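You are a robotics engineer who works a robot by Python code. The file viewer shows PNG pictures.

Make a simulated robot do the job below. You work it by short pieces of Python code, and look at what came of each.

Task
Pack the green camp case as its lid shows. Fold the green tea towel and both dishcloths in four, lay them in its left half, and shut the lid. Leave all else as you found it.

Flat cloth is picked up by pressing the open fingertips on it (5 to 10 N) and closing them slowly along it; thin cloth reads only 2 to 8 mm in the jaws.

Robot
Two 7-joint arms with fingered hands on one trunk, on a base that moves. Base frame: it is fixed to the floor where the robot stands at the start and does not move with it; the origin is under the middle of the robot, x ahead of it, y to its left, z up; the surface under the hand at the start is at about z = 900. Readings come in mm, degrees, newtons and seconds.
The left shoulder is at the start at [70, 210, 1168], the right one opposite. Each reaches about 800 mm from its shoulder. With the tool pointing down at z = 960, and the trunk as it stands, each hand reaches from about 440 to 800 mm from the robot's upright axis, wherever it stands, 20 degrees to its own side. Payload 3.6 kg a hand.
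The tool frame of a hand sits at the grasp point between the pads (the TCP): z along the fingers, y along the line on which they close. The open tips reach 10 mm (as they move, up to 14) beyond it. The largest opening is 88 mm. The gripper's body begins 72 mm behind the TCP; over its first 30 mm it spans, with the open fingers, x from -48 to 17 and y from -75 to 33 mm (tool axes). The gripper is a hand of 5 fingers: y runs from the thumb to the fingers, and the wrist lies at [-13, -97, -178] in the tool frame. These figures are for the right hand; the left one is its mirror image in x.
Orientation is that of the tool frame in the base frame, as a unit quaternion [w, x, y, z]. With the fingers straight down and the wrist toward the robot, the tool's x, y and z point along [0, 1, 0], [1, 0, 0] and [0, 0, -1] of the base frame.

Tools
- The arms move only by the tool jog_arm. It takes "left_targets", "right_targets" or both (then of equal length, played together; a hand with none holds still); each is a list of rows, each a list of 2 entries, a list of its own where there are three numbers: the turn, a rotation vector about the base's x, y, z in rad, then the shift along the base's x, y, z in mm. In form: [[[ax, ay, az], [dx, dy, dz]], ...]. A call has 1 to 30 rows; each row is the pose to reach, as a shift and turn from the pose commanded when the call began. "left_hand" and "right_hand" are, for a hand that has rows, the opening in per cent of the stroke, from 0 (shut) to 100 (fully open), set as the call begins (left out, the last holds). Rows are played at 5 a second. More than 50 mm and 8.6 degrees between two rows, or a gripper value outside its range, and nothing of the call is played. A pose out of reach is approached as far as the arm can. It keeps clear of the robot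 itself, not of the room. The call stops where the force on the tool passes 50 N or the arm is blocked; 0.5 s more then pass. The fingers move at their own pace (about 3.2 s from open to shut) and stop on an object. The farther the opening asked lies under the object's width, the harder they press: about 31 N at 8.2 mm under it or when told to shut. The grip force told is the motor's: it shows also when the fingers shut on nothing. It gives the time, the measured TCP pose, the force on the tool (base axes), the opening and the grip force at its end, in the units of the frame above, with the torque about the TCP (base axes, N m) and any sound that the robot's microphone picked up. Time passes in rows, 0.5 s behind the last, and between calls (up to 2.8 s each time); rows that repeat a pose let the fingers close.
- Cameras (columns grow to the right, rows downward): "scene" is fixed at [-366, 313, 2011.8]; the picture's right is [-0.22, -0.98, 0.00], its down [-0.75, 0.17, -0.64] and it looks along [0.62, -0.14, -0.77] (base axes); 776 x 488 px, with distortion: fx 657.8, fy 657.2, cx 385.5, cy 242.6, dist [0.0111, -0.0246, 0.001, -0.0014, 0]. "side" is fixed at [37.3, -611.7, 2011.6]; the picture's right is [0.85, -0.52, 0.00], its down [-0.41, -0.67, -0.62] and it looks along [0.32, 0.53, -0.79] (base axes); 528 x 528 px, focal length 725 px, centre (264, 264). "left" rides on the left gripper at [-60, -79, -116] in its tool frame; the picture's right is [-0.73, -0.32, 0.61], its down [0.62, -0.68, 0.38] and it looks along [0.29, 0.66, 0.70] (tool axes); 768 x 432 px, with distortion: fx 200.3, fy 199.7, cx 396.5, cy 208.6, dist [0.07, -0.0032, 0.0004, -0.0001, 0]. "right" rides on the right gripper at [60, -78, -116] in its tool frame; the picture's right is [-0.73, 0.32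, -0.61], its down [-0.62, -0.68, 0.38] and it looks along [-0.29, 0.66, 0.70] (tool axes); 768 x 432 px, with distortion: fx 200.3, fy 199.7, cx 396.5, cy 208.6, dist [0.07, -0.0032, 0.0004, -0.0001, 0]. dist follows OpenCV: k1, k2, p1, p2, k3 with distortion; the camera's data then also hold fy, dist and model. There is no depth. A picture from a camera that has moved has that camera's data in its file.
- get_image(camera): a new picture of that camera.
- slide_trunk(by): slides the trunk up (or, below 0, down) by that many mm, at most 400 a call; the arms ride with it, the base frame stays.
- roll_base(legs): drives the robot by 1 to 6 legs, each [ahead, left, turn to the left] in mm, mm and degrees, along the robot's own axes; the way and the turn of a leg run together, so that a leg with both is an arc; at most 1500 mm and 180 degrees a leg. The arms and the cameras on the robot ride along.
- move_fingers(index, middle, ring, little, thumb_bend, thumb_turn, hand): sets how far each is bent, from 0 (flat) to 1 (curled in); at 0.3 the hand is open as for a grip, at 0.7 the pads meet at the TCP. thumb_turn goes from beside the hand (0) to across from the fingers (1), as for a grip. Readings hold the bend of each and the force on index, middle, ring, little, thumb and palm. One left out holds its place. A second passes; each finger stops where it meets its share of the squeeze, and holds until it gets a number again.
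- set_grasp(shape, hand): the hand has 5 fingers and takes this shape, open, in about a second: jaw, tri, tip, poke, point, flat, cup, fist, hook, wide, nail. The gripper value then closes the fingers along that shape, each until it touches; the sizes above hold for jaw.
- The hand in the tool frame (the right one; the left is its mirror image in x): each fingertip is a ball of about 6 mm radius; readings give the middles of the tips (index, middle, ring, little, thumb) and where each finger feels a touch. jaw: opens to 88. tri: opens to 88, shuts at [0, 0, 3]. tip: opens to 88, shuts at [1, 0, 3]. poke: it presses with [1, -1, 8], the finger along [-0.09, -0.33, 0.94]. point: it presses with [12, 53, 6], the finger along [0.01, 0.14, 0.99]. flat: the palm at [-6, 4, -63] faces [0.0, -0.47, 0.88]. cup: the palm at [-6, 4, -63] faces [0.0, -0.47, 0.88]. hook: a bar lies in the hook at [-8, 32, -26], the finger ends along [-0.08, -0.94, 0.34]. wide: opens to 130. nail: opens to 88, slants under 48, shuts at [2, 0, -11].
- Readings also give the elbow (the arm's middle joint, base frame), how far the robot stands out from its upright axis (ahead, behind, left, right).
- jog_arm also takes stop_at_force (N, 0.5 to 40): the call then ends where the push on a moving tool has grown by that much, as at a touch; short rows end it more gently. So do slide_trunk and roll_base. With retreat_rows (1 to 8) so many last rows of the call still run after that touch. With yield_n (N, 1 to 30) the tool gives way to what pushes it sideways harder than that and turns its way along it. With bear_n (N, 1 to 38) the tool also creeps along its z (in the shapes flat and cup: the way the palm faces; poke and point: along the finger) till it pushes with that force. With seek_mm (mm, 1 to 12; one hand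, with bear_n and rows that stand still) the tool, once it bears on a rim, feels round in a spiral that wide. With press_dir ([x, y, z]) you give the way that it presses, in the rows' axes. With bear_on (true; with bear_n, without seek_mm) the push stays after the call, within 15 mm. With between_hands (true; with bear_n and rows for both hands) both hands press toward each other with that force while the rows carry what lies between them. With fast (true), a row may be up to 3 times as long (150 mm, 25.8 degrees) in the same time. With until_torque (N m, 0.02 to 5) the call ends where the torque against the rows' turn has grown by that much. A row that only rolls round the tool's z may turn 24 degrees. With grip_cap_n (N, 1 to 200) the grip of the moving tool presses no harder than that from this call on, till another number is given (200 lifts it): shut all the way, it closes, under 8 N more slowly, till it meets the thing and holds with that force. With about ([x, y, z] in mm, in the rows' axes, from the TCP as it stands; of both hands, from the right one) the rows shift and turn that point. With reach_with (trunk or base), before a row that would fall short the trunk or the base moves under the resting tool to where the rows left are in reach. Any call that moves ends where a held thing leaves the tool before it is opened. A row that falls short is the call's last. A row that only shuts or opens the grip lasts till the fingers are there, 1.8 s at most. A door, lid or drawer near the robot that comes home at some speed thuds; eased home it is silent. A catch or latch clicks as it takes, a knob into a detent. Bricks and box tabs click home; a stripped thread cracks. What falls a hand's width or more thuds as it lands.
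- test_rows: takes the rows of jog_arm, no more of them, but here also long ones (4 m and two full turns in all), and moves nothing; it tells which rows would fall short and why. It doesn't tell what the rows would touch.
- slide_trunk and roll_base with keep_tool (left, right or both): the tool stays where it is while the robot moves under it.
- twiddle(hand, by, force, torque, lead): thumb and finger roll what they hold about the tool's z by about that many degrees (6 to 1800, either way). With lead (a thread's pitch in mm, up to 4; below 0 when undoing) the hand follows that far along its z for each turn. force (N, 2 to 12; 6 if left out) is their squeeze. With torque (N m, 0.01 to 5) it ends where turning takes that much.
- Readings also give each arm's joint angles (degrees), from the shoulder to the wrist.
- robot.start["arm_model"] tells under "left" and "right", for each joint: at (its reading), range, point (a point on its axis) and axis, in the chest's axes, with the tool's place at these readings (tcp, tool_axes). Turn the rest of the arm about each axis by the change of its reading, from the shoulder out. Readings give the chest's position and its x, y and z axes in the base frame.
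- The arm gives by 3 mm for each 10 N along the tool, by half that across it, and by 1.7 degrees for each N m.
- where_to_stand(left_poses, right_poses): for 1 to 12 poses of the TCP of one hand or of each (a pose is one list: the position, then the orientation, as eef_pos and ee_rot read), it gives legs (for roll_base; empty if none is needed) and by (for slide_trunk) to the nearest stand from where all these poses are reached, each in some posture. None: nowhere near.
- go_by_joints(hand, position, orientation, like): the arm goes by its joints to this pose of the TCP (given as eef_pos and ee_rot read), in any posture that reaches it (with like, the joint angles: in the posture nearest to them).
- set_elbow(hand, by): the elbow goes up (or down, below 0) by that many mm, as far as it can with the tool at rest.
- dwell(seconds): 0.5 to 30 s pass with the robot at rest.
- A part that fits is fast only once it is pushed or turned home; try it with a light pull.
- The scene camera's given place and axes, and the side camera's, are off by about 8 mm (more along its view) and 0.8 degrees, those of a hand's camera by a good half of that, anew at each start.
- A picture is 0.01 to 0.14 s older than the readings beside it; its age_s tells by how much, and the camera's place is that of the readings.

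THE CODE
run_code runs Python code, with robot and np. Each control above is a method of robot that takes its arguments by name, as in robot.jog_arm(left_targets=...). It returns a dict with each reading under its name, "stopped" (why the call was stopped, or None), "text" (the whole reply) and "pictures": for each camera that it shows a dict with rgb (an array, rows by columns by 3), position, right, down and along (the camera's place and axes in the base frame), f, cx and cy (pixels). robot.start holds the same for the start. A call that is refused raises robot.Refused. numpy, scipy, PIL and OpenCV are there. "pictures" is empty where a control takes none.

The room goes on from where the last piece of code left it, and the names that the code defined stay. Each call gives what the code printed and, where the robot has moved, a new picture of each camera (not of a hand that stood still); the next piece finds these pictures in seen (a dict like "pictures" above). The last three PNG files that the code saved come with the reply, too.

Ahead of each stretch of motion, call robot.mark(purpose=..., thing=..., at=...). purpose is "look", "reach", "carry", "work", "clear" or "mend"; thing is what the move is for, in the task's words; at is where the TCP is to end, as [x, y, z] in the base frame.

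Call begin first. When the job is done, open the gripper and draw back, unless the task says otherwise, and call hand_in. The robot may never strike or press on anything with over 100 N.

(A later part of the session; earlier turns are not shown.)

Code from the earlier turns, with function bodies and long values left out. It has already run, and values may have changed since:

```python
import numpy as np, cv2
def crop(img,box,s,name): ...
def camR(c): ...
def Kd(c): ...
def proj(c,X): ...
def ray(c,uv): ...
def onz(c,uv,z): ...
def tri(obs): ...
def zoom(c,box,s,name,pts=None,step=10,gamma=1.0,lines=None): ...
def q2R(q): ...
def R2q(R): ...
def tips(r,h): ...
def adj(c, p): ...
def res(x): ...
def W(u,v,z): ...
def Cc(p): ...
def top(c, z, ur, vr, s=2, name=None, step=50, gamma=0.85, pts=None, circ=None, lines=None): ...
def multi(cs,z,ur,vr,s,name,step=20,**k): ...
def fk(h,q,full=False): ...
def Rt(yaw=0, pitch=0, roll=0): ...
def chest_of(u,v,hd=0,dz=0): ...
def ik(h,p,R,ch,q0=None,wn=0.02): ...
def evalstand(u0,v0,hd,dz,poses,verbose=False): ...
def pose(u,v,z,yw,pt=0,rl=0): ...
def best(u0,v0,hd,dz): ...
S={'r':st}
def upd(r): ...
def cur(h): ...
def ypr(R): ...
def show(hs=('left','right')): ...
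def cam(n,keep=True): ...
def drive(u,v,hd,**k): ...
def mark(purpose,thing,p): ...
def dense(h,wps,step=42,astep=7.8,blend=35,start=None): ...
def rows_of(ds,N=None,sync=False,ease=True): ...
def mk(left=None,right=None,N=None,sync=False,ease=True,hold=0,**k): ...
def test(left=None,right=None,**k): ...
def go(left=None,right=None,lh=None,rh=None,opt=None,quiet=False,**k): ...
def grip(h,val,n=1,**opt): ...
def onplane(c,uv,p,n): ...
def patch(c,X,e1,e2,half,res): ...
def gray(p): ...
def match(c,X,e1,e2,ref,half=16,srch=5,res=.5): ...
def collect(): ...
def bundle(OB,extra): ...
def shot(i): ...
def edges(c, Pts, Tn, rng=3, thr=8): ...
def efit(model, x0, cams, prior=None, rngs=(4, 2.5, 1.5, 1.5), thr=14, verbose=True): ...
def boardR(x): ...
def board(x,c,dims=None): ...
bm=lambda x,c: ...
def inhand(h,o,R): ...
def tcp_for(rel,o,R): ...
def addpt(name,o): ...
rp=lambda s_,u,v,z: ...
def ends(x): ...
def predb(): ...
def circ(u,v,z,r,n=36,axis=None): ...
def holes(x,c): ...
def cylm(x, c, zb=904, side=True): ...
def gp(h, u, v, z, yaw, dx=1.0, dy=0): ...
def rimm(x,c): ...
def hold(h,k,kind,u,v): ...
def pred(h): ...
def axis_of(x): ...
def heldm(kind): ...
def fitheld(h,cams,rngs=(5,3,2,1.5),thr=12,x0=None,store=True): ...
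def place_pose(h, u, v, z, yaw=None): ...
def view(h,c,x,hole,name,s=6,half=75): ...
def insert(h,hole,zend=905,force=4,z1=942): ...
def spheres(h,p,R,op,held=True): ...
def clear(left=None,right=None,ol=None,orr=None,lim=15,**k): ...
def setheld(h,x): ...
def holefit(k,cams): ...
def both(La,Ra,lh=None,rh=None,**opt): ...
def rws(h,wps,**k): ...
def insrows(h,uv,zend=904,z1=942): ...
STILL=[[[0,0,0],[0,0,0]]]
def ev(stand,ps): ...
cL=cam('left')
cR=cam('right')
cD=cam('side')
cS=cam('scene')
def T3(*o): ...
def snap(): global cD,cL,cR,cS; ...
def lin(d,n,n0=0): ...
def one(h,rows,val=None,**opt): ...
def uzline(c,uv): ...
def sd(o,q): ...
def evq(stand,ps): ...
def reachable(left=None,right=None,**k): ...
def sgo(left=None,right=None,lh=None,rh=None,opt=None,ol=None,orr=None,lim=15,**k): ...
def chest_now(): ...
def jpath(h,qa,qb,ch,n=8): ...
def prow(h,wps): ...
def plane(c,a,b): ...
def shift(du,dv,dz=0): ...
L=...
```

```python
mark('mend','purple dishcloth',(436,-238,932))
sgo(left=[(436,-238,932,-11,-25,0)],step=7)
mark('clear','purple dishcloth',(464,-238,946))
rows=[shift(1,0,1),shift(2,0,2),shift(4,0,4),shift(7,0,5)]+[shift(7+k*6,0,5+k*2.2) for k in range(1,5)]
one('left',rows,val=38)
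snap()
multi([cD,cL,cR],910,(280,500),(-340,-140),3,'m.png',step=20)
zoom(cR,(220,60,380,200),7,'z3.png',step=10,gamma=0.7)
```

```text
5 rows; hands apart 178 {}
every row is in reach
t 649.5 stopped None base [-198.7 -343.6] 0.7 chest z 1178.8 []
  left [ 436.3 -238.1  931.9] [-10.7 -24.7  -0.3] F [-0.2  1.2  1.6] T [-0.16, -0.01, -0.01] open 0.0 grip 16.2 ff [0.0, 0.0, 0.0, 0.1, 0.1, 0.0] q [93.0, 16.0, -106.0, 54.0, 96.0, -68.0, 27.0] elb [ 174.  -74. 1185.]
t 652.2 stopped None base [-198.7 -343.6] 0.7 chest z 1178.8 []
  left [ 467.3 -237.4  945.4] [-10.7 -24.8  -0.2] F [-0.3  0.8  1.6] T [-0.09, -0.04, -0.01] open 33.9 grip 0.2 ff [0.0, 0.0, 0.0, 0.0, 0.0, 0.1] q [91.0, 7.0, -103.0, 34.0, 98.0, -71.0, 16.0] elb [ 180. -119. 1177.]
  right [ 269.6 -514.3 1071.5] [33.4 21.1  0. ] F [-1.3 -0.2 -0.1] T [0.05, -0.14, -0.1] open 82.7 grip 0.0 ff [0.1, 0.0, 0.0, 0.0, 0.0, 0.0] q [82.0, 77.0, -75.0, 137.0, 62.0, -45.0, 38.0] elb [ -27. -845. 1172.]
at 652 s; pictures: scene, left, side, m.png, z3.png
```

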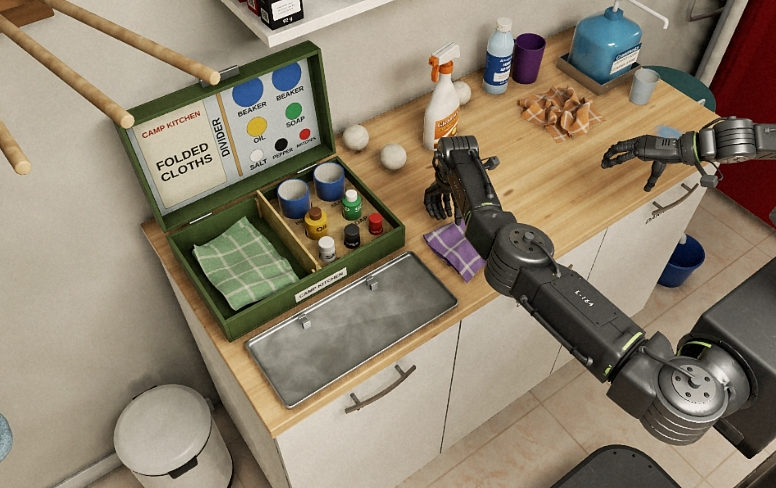

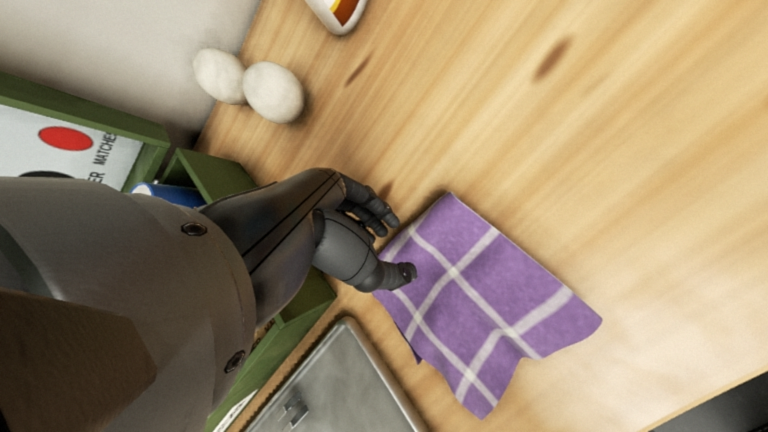

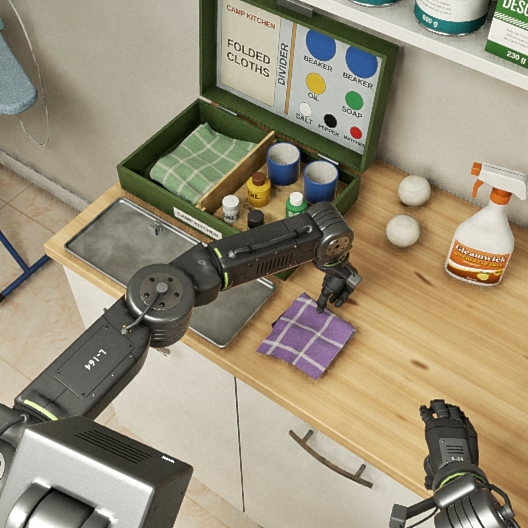

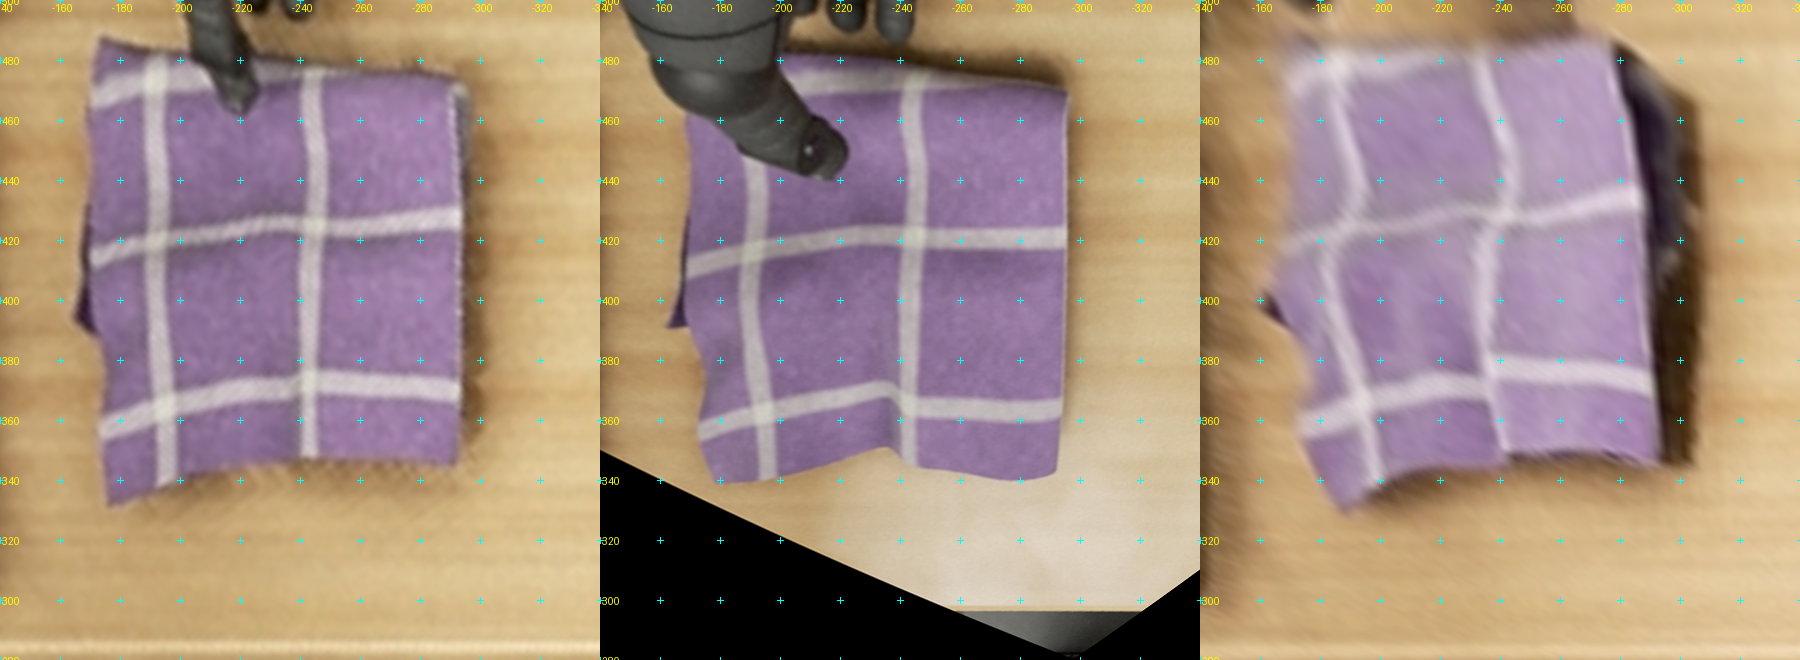

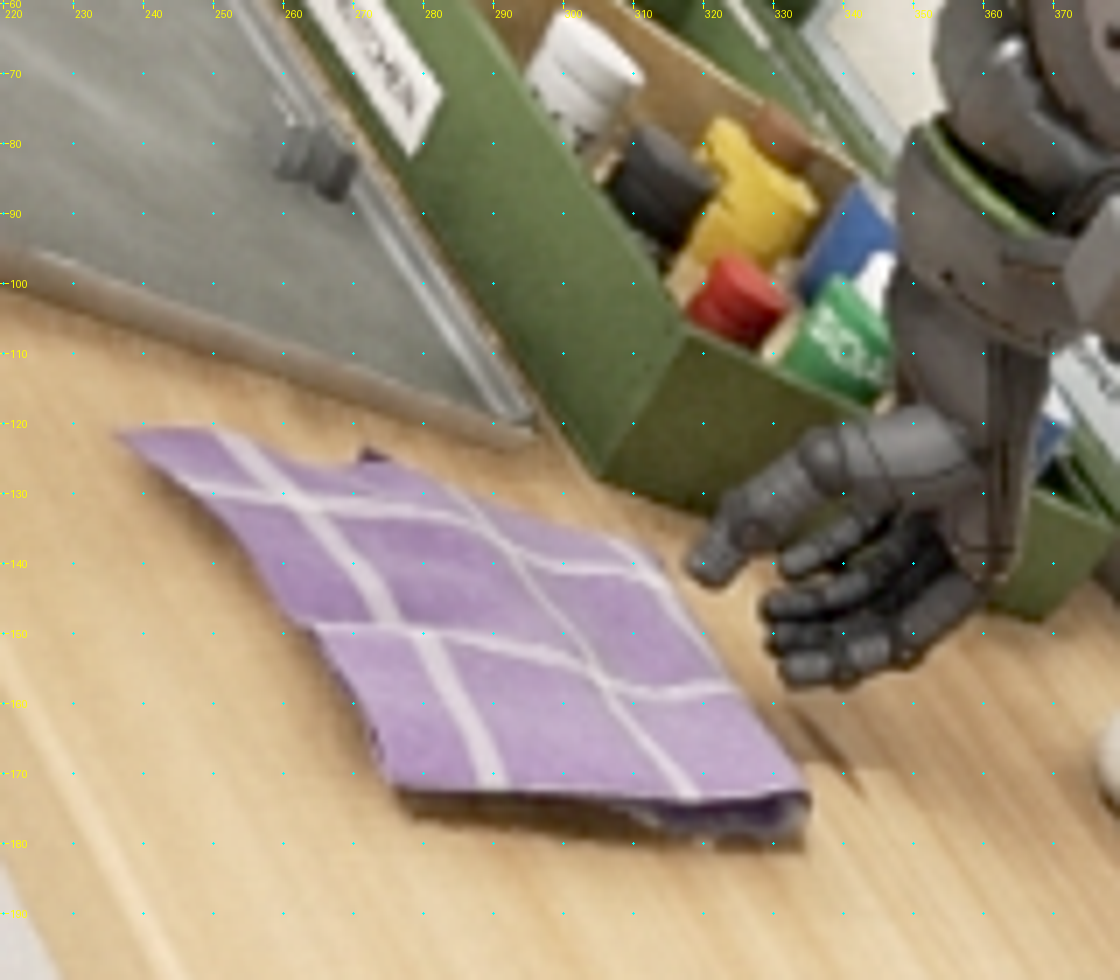

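```python
mark('mend','purple dishcloth',(275,-222,920))
L=[(440,-215,990,-10,-8,-3),(340,-180,1005,-12,20,0),(245,-190,980,-13,55,0),(228,-218,928,-12,85,0),(275,-222,920,-10,88,0,{'step':12})]
R=[(290,-505,1060,33,18,0),(350,-430,1020,30,8,0),(410,-300,980,26,2,0),(420,-238,945,25,0.6,0),(420,-235,914,25,0.6,0,{'step':9})]
sgo(left=L,right=R,lh=45,rh=35,sync=True)
if S['r']['stopped'] is None: one('right',STILL*4,bear_n=7)
snap()
multi([cD,cS,cR],910,(280,500),(-340,-140),3,'m.png',step=20)
print(Cc(tips(S['r'],'left')));print(Cc(tips(S['r'],'right')))
```

```text
20 rows; hands apart 79 {}
every row is in reach
t 657.3 stopped None base [-198.7 -343.6] 0.7 chest z 1179.1 []
  left [ 275.3 -222.1  920.1] [-17.8  87.9   7.9] F [-1.6 -3.1 -4.5] T [-0.34, -0.44, 0.48] open 39.8 grip 0.1 ff [0.1, 0.0, 0.0, 0.0, 0.1, 0.1] q [22.0, 42.0, -76.0, 103.0, -103.0, -76.0, 127.0] elb [-29.  54. 955.]
  right [ 419.8 -234.9  914.4] [25.1  0.6 -0.3] F [-0.1  0.4  0.8] T [-0.05, 0.03, -0.01] open 29.6 grip 0.1 ff [0.0, 0.0, 0.0, 0.0, 0.0, 0.0] q [78.0, 3.0, -88.0, 65.0, 52.0, -58.0, 47.0] elb [ 177. -535. 1116.]
t 658.5 stopped None base [-198.7 -343.6] 0.7 chest z 1179.2 []
  left [ 274.8 -221.9  920.3] [-19.4  87.9   9.6] F [-2.1 -3.1 -4.3] T [-0.33, -0.39, 0.5] open 39.8 grip 0.0 ff [0.0, 0.0, 0.1, 0.0, 0.0, 0.1] q [22.0, 42.0, -76.0, 103.0, -103.0, -76.0, 127.0] elb [-29.  54. 955.]
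  right [ 419.3 -234.3  912.6] [25.1  0.7 -0.1] F [-0.1  0.1  7.4] T [0.02, 0.09, 0.02] open 30.8 grip 0.0 ff [0.1, 0.0, 0.0, 0.0, 0.0, 0.0] q [78.0, 2.0, -88.0, 65.0, 52.0, -58.0, 47.0] elb [ 176. -535. 1115.]
[[ 277.9 -227.   946. ]
 [ 279.5 -213.6  947. ]
 [ 281.  -199.8  946.2]
 [ 271.3 -185.1  948.6]
 [ 275.9 -222.6  894.9]]
[[ 435.8 -220.9  909.9]
 [ 441.9 -234.6  909.7]
 [ 449.4 -246.3  913.2]
 [ 455.6 -256.9  923.1]
 [ 398.9 -243.6  909.9]]
at 659 s; pictures: scene, right, left, side, m.png
```

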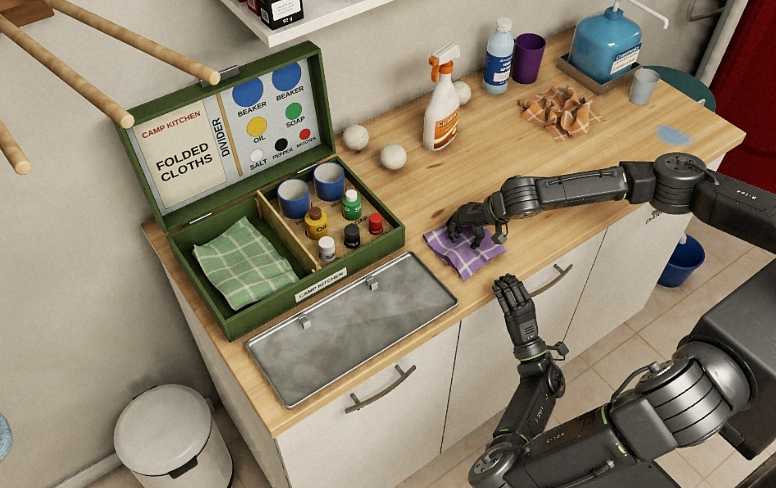

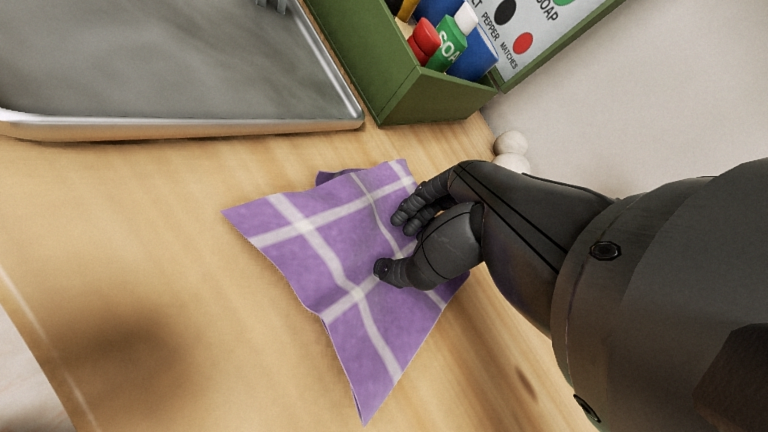

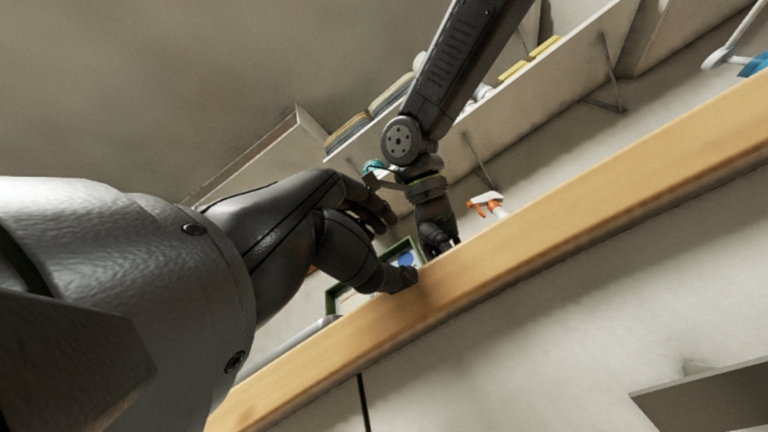

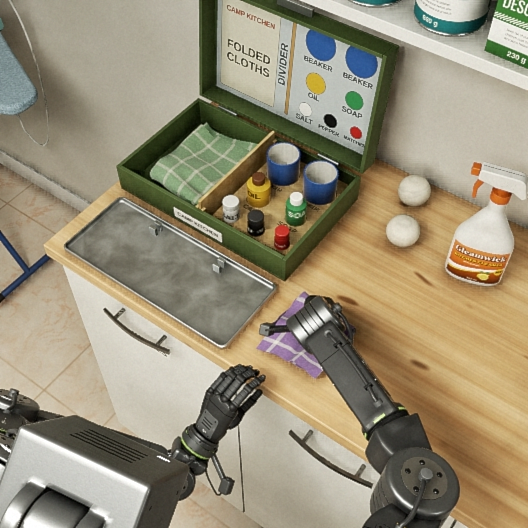

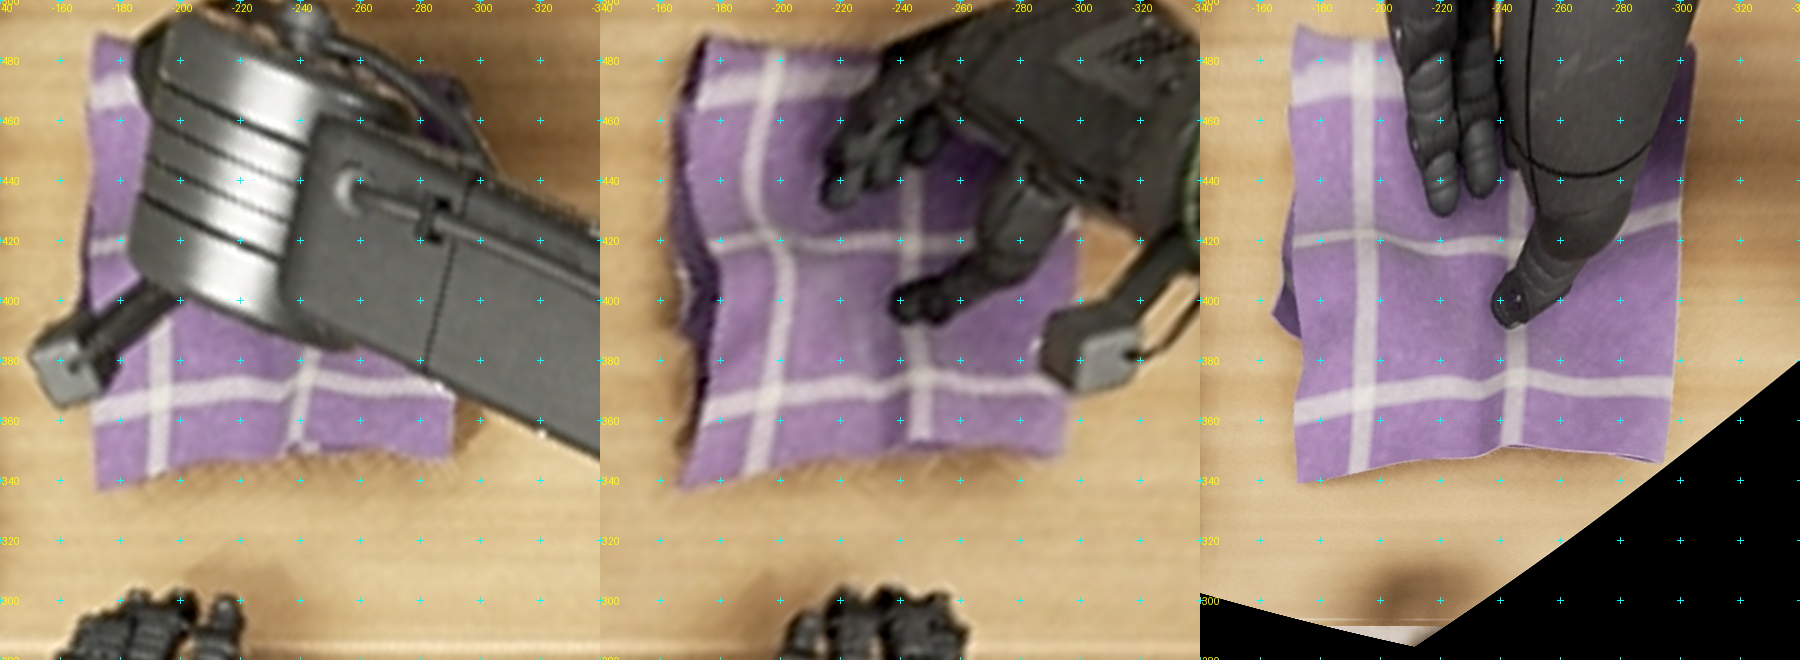

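```python
mark('mend','purple dishcloth',(325,-232,913))
ss=[0.04,0.12,0.23,0.35,0.47,0.59,0.71,0.83,0.93,1]
one('right',[shift(-94*s_,3*s_) for s_ in ss],bear_n=7)
snap()
multi([cD,cS,cR],908,(210,430),(-340,-140),3,'m.png',step=20)
zoom(cL,(280,160,540,380),4,'z1.png',step=20,gamma=0.6)
```

```text
t 661.0 stopped None base [-198.7 -343.6] 0.7 chest z 1179.2 []
  left [ 275.  -222.2  920.2] [-17.8  87.9   7.9] F [-1.6 -2.7 -4.5] T [-0.3, -0.45, 0.43] open 39.8 grip 0.1 ff [0.0, 0.0, 0.1, 0.0, 0.0, 0.1] q [22.0, 42.0, -76.0, 103.0, -103.0, -76.0, 127.0] elb [-29.  54. 955.]
  right [ 326.7 -231.8  911.7] [24.9  1.1 -0.2] F [ 2.6 -0.1  8.9] T [0.04, -0.02, 0.01] open 25.4 grip 1.5 ff [0.0, 0.1, 0.0, 0.1, 0.0, 0.0] q [75.0, 9.0, -89.0, 91.0, 42.0, -70.0, 64.0] elb [ 173. -570. 1101.]
at 661 s; pictures: scene, right, side, m.png, z1.png
```

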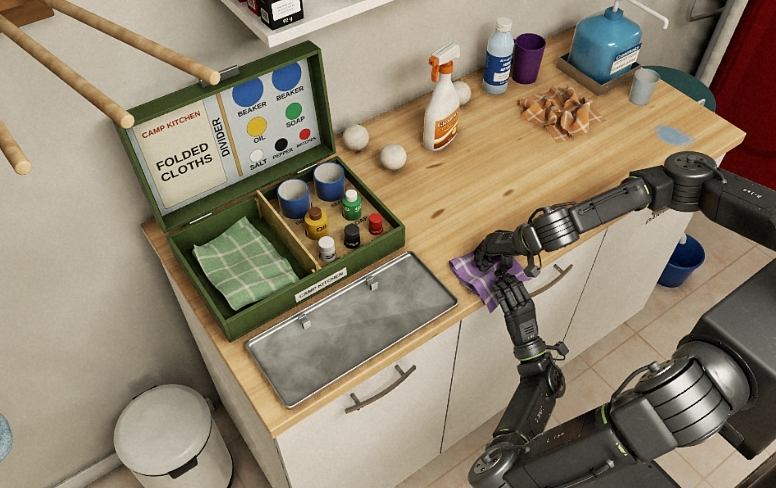

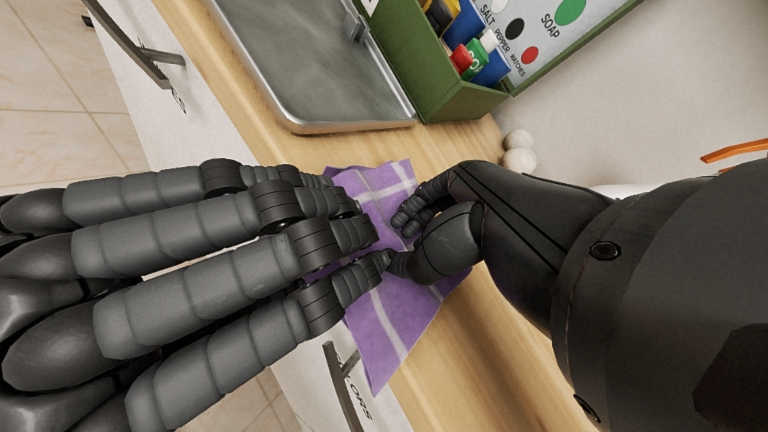

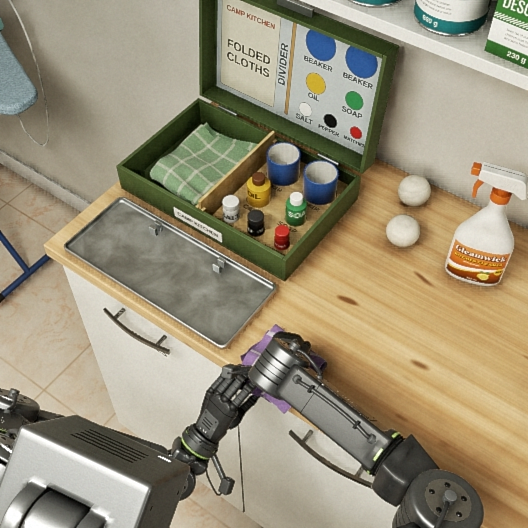

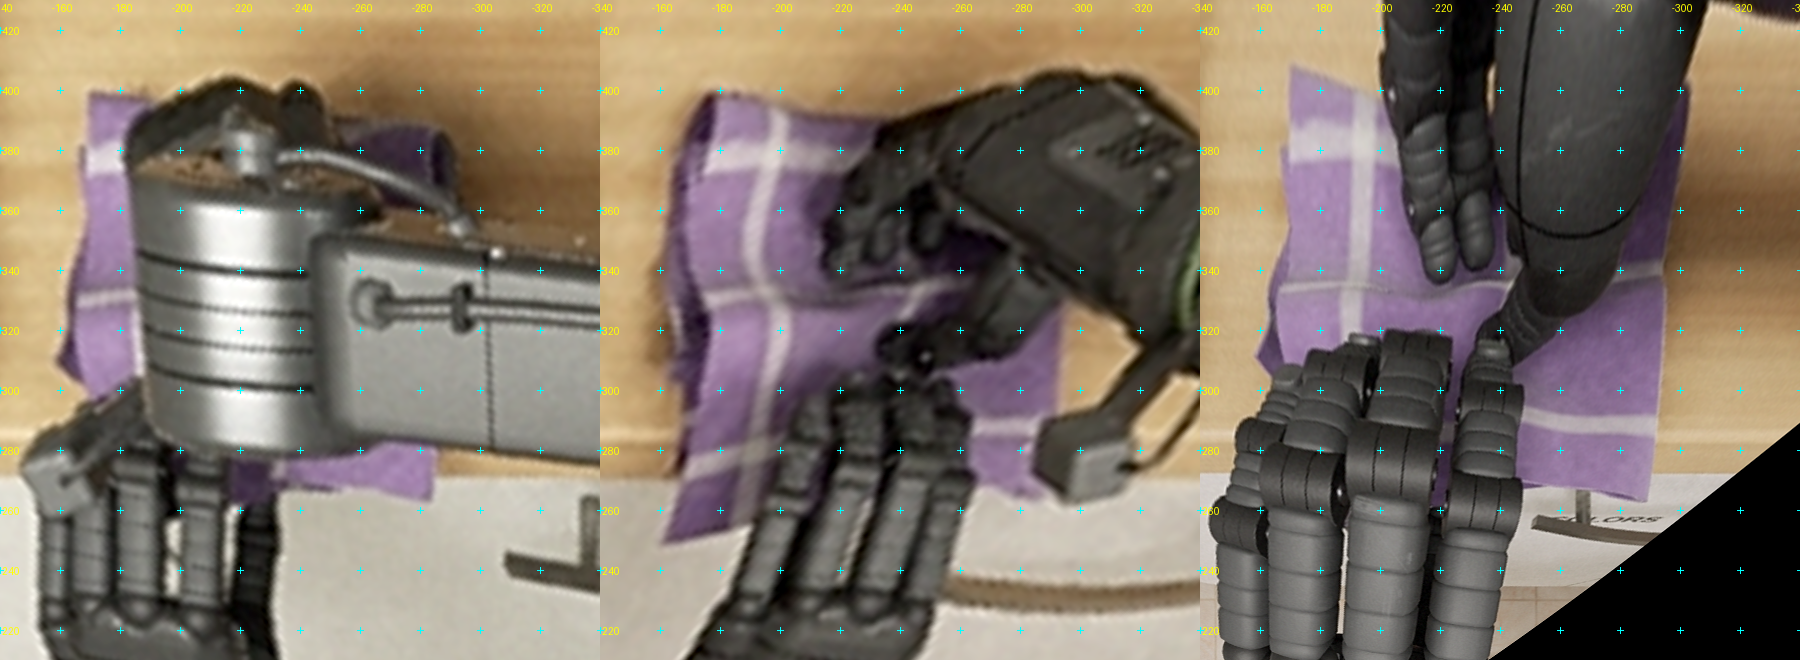

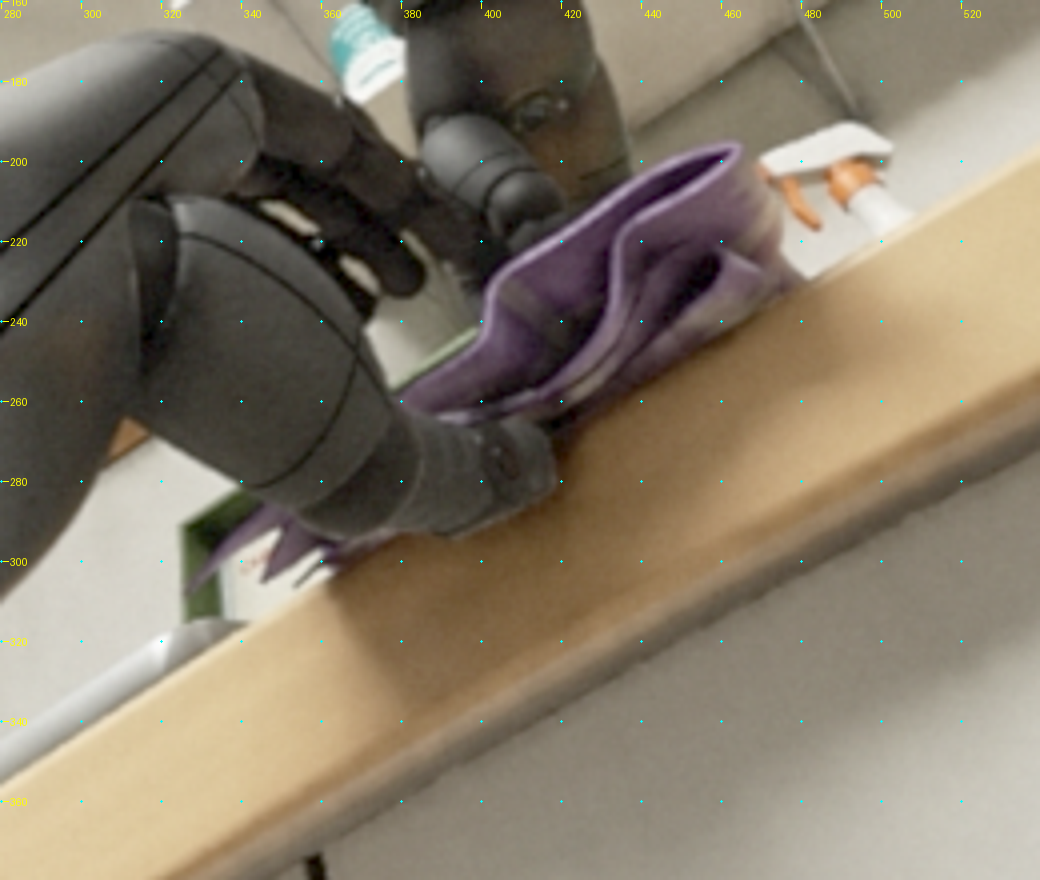

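```python
one('right',[shift(-13*s_,0) for s_ in (0.15,0.5,0.85,1)],bear_n=7)
snap()
multi([cD,cS,cR],908,(210,430),(-340,-140),3,'m.png',step=20)
zoom(cL,(300,170,520,330),6,'z1.png',step=20,gamma=0.55)
```

```text
t 662.4 stopped None base [-198.7 -343.6] 0.7 chest z 1179.2 []
  left [ 275.  -222.3  920.3] [-17.8  87.9   7.9] F [-2.  -3.  -4.1] T [-0.31, -0.37, 0.49] open 39.8 grip 0.1 ff [0.1, 0.0, 0.0, 0.0, 0.0, 0.0] q [22.0, 42.0, -76.0, 103.0, -103.0, -76.0, 127.0] elb [-29.  54. 955.]
  right [ 313.2 -232.   912.3] [24.9  0.9 -0.1] F [ 2.3 -0.1  7.8] T [0.05, -0.06, 0.0] open 21.8 grip 0.7 ff [0.2, 0.0, 0.0, 0.0, 0.0, 0.1] q [75.0, 10.0, -89.0, 94.0, 41.0, -72.0, 66.0] elb [ 172. -573. 1099.]
at 663 s; pictures: scene, right, side, m.png, z1.png
```

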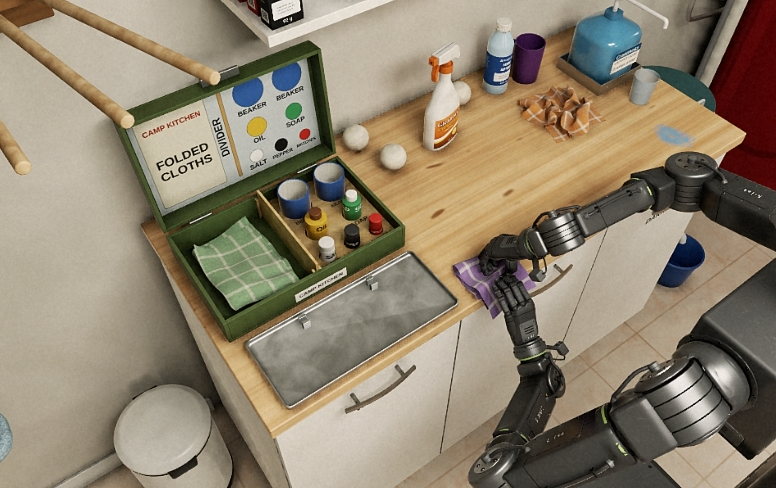

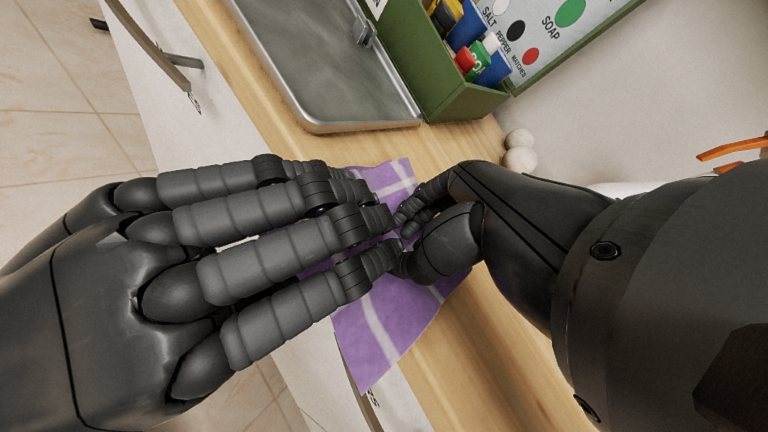

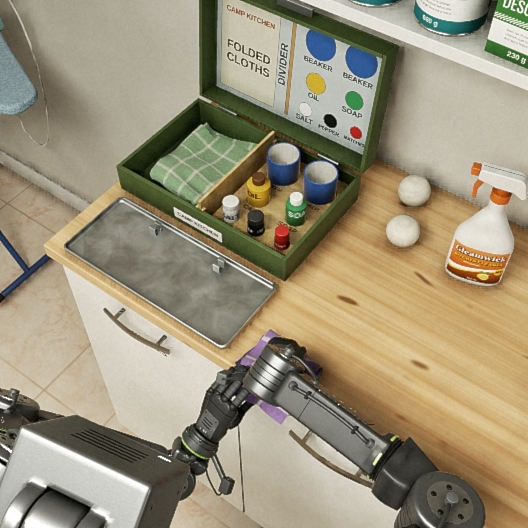

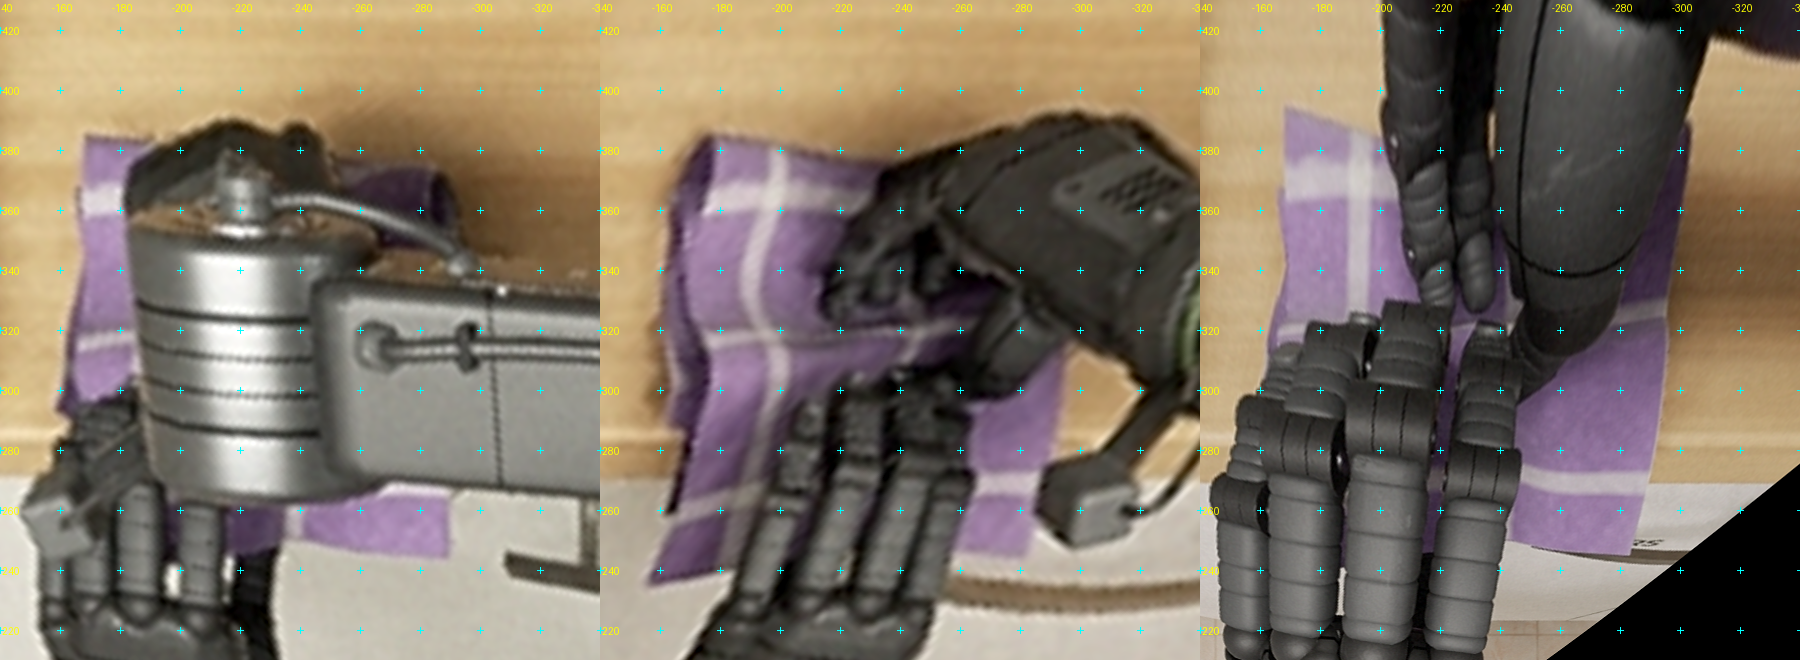

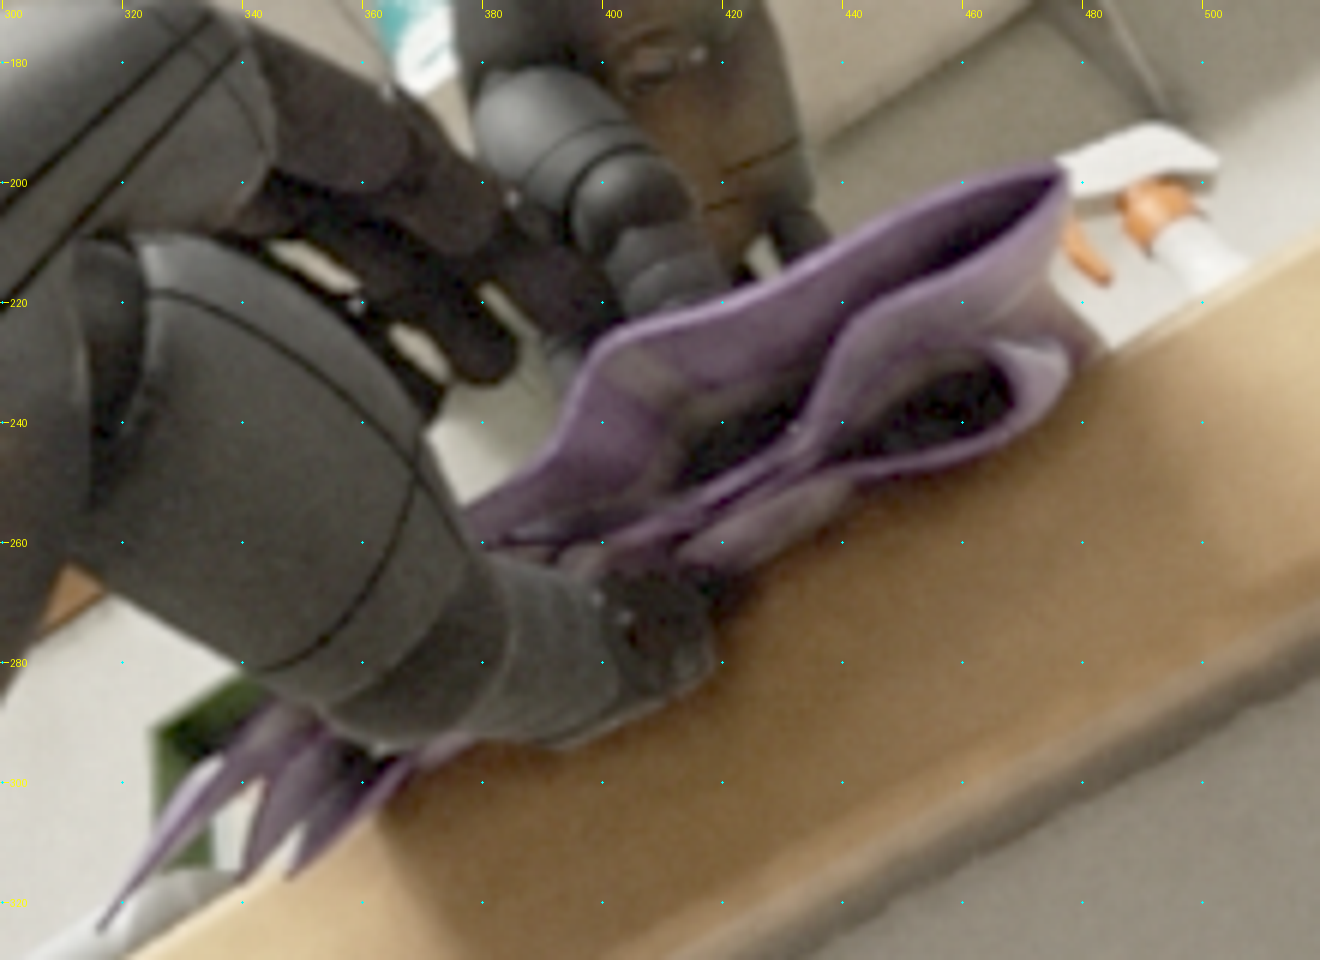

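```python
for nm,uv,z_ in [('outer up',(378,255),908),('inner up',(385,260),904),('inner up',(402,259),904),('inner under',(394,262),903),('inner under',(412,257),903),('outer under',(413,261),902),('outer under',(440,249),902),('outer under',(460,245),902),('cornerA',(316,325),900),('cornerB',(340,316),900),('cornerC',(347,316),902),('tubeU',(476,198),918),('tubeL',(478,232),907)]:
    print(nm,np.round(Cc(np.array(onz(cL,[uv],z_)).reshape(-1)[:3]),1))
zoom(cS,(445,245,545,325),12,'z2.png',step=10,gamma=0.7)
print(Cc(tips(S['r'],'left')));print(Cc(tips(S['r'],'right')))
```

```text
outer up [ 254.1 -214.5  908. ]
inner up [ 258.  -216.5  904. ]
inner up [ 270.2 -224.1  904. ]
inner under [ 265.5 -219.2  903. ]
inner under [ 274.  -230.5  903. ]
outer under [ 278.4 -228.8  902. ]
outer under [ 285.5 -249.9  902. ]
outer under [ 298.7 -263.8  902. ]
cornerA [ 276.6 -136.6  900. ]
cornerB [ 287.1 -151.3  900. ]
cornerC [ 299.9 -148.5  902. ]
tubeU [ 278.3 -292.9  918. ]
tubeL [ 307.2 -281.7  907. ]
[[ 278.1 -227.4  945.9]
 [ 279.7 -214.   946.9]
 [ 281.2 -200.2  946.1]
 [ 271.5 -185.4  948.6]
 [ 276.1 -223.   894.9]]
[[ 328.4 -219.2  907.4]
 [ 332.5 -232.7  909.3]
 [ 333.8 -247.3  912.9]
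 [ 340.2 -258.4  923.5]
 [ 300.4 -237.4  909.7]]
at 663 s; pictures: z2.png
```

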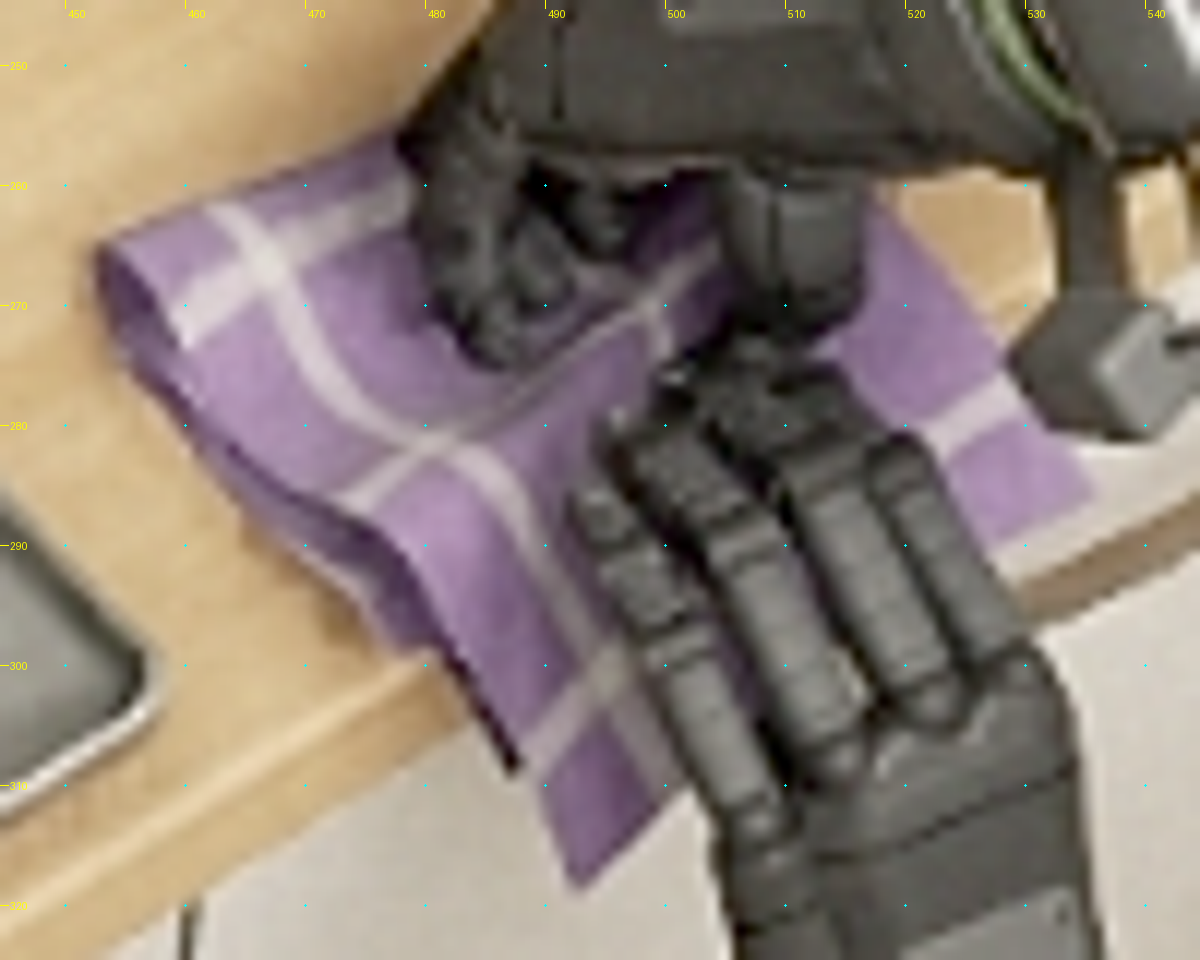

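```python
mark('clear','purple dishcloth',(380,-430,1000))
R=[(316,-234,935,25,1,0),(345,-280,975,28,3,0),(380,-430,1000,35,5,0)]
sgo(right=R,rh=60,step=22)
if S['r']['stopped']: sgo(right=R[1:],rh=60,step=22)
mark('mend','purple dishcloth',(273,-252,920))
sgo(left=[(274,-226,914,-10,88,0),(273,-250,914,-10,88,0),(273,-252,921,-10,88,0)],step=9,blend=2)
snap()
multi([cD,cS,cR],908,(210,430),(-340,-140),3,'m.png',step=20)
zoom(cL,(260,170,500,350),6,'z1.png',step=20,gamma=0.55)
zoom(cR,(60,0,320,220),5,'z2.png',step=20,gamma=0.7)
```

```text
13 rows; hands apart -1 {}
every row is in reach
t 666.5 stopped None base [-198.7 -343.6] 0.7 chest z 1178.8 []
  right [ 379.3 -429.6  996.2] [34.8  4.9  0.1] F [-0.1 -0.4 -0.3] T [0.05, -0.01, 0.01] open 53.4 grip 0.1 ff [0.0, 0.1, 0.0, 0.0, 0.1, 0.1] q [82.0, 43.0, -82.0, 103.0, 66.0, -56.0, 30.0] elb [ 119. -739. 1150.]
6 rows; hands apart 187 {}
every row is in reach
t 668.8 stopped None base [-198.7 -343.6] 0.7 chest z 1178.8 []
  left [ 273.5 -251.4  920.4] [-2.2 88.1 -7.7] F [-1.2 -3.2 -4.6] T [-0.32, -0.47, 0.47] open 39.8 grip 0.1 ff [0.1, 0.1, 0.0, 0.0, 0.0, 0.1] q [14.0, 36.0, -66.0, 102.0, -109.0, -69.0, 126.0] elb [-53.  25. 925.]
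at 669 s; pictures: scene, right, left, side, m.png, z1.png, z2.png
```

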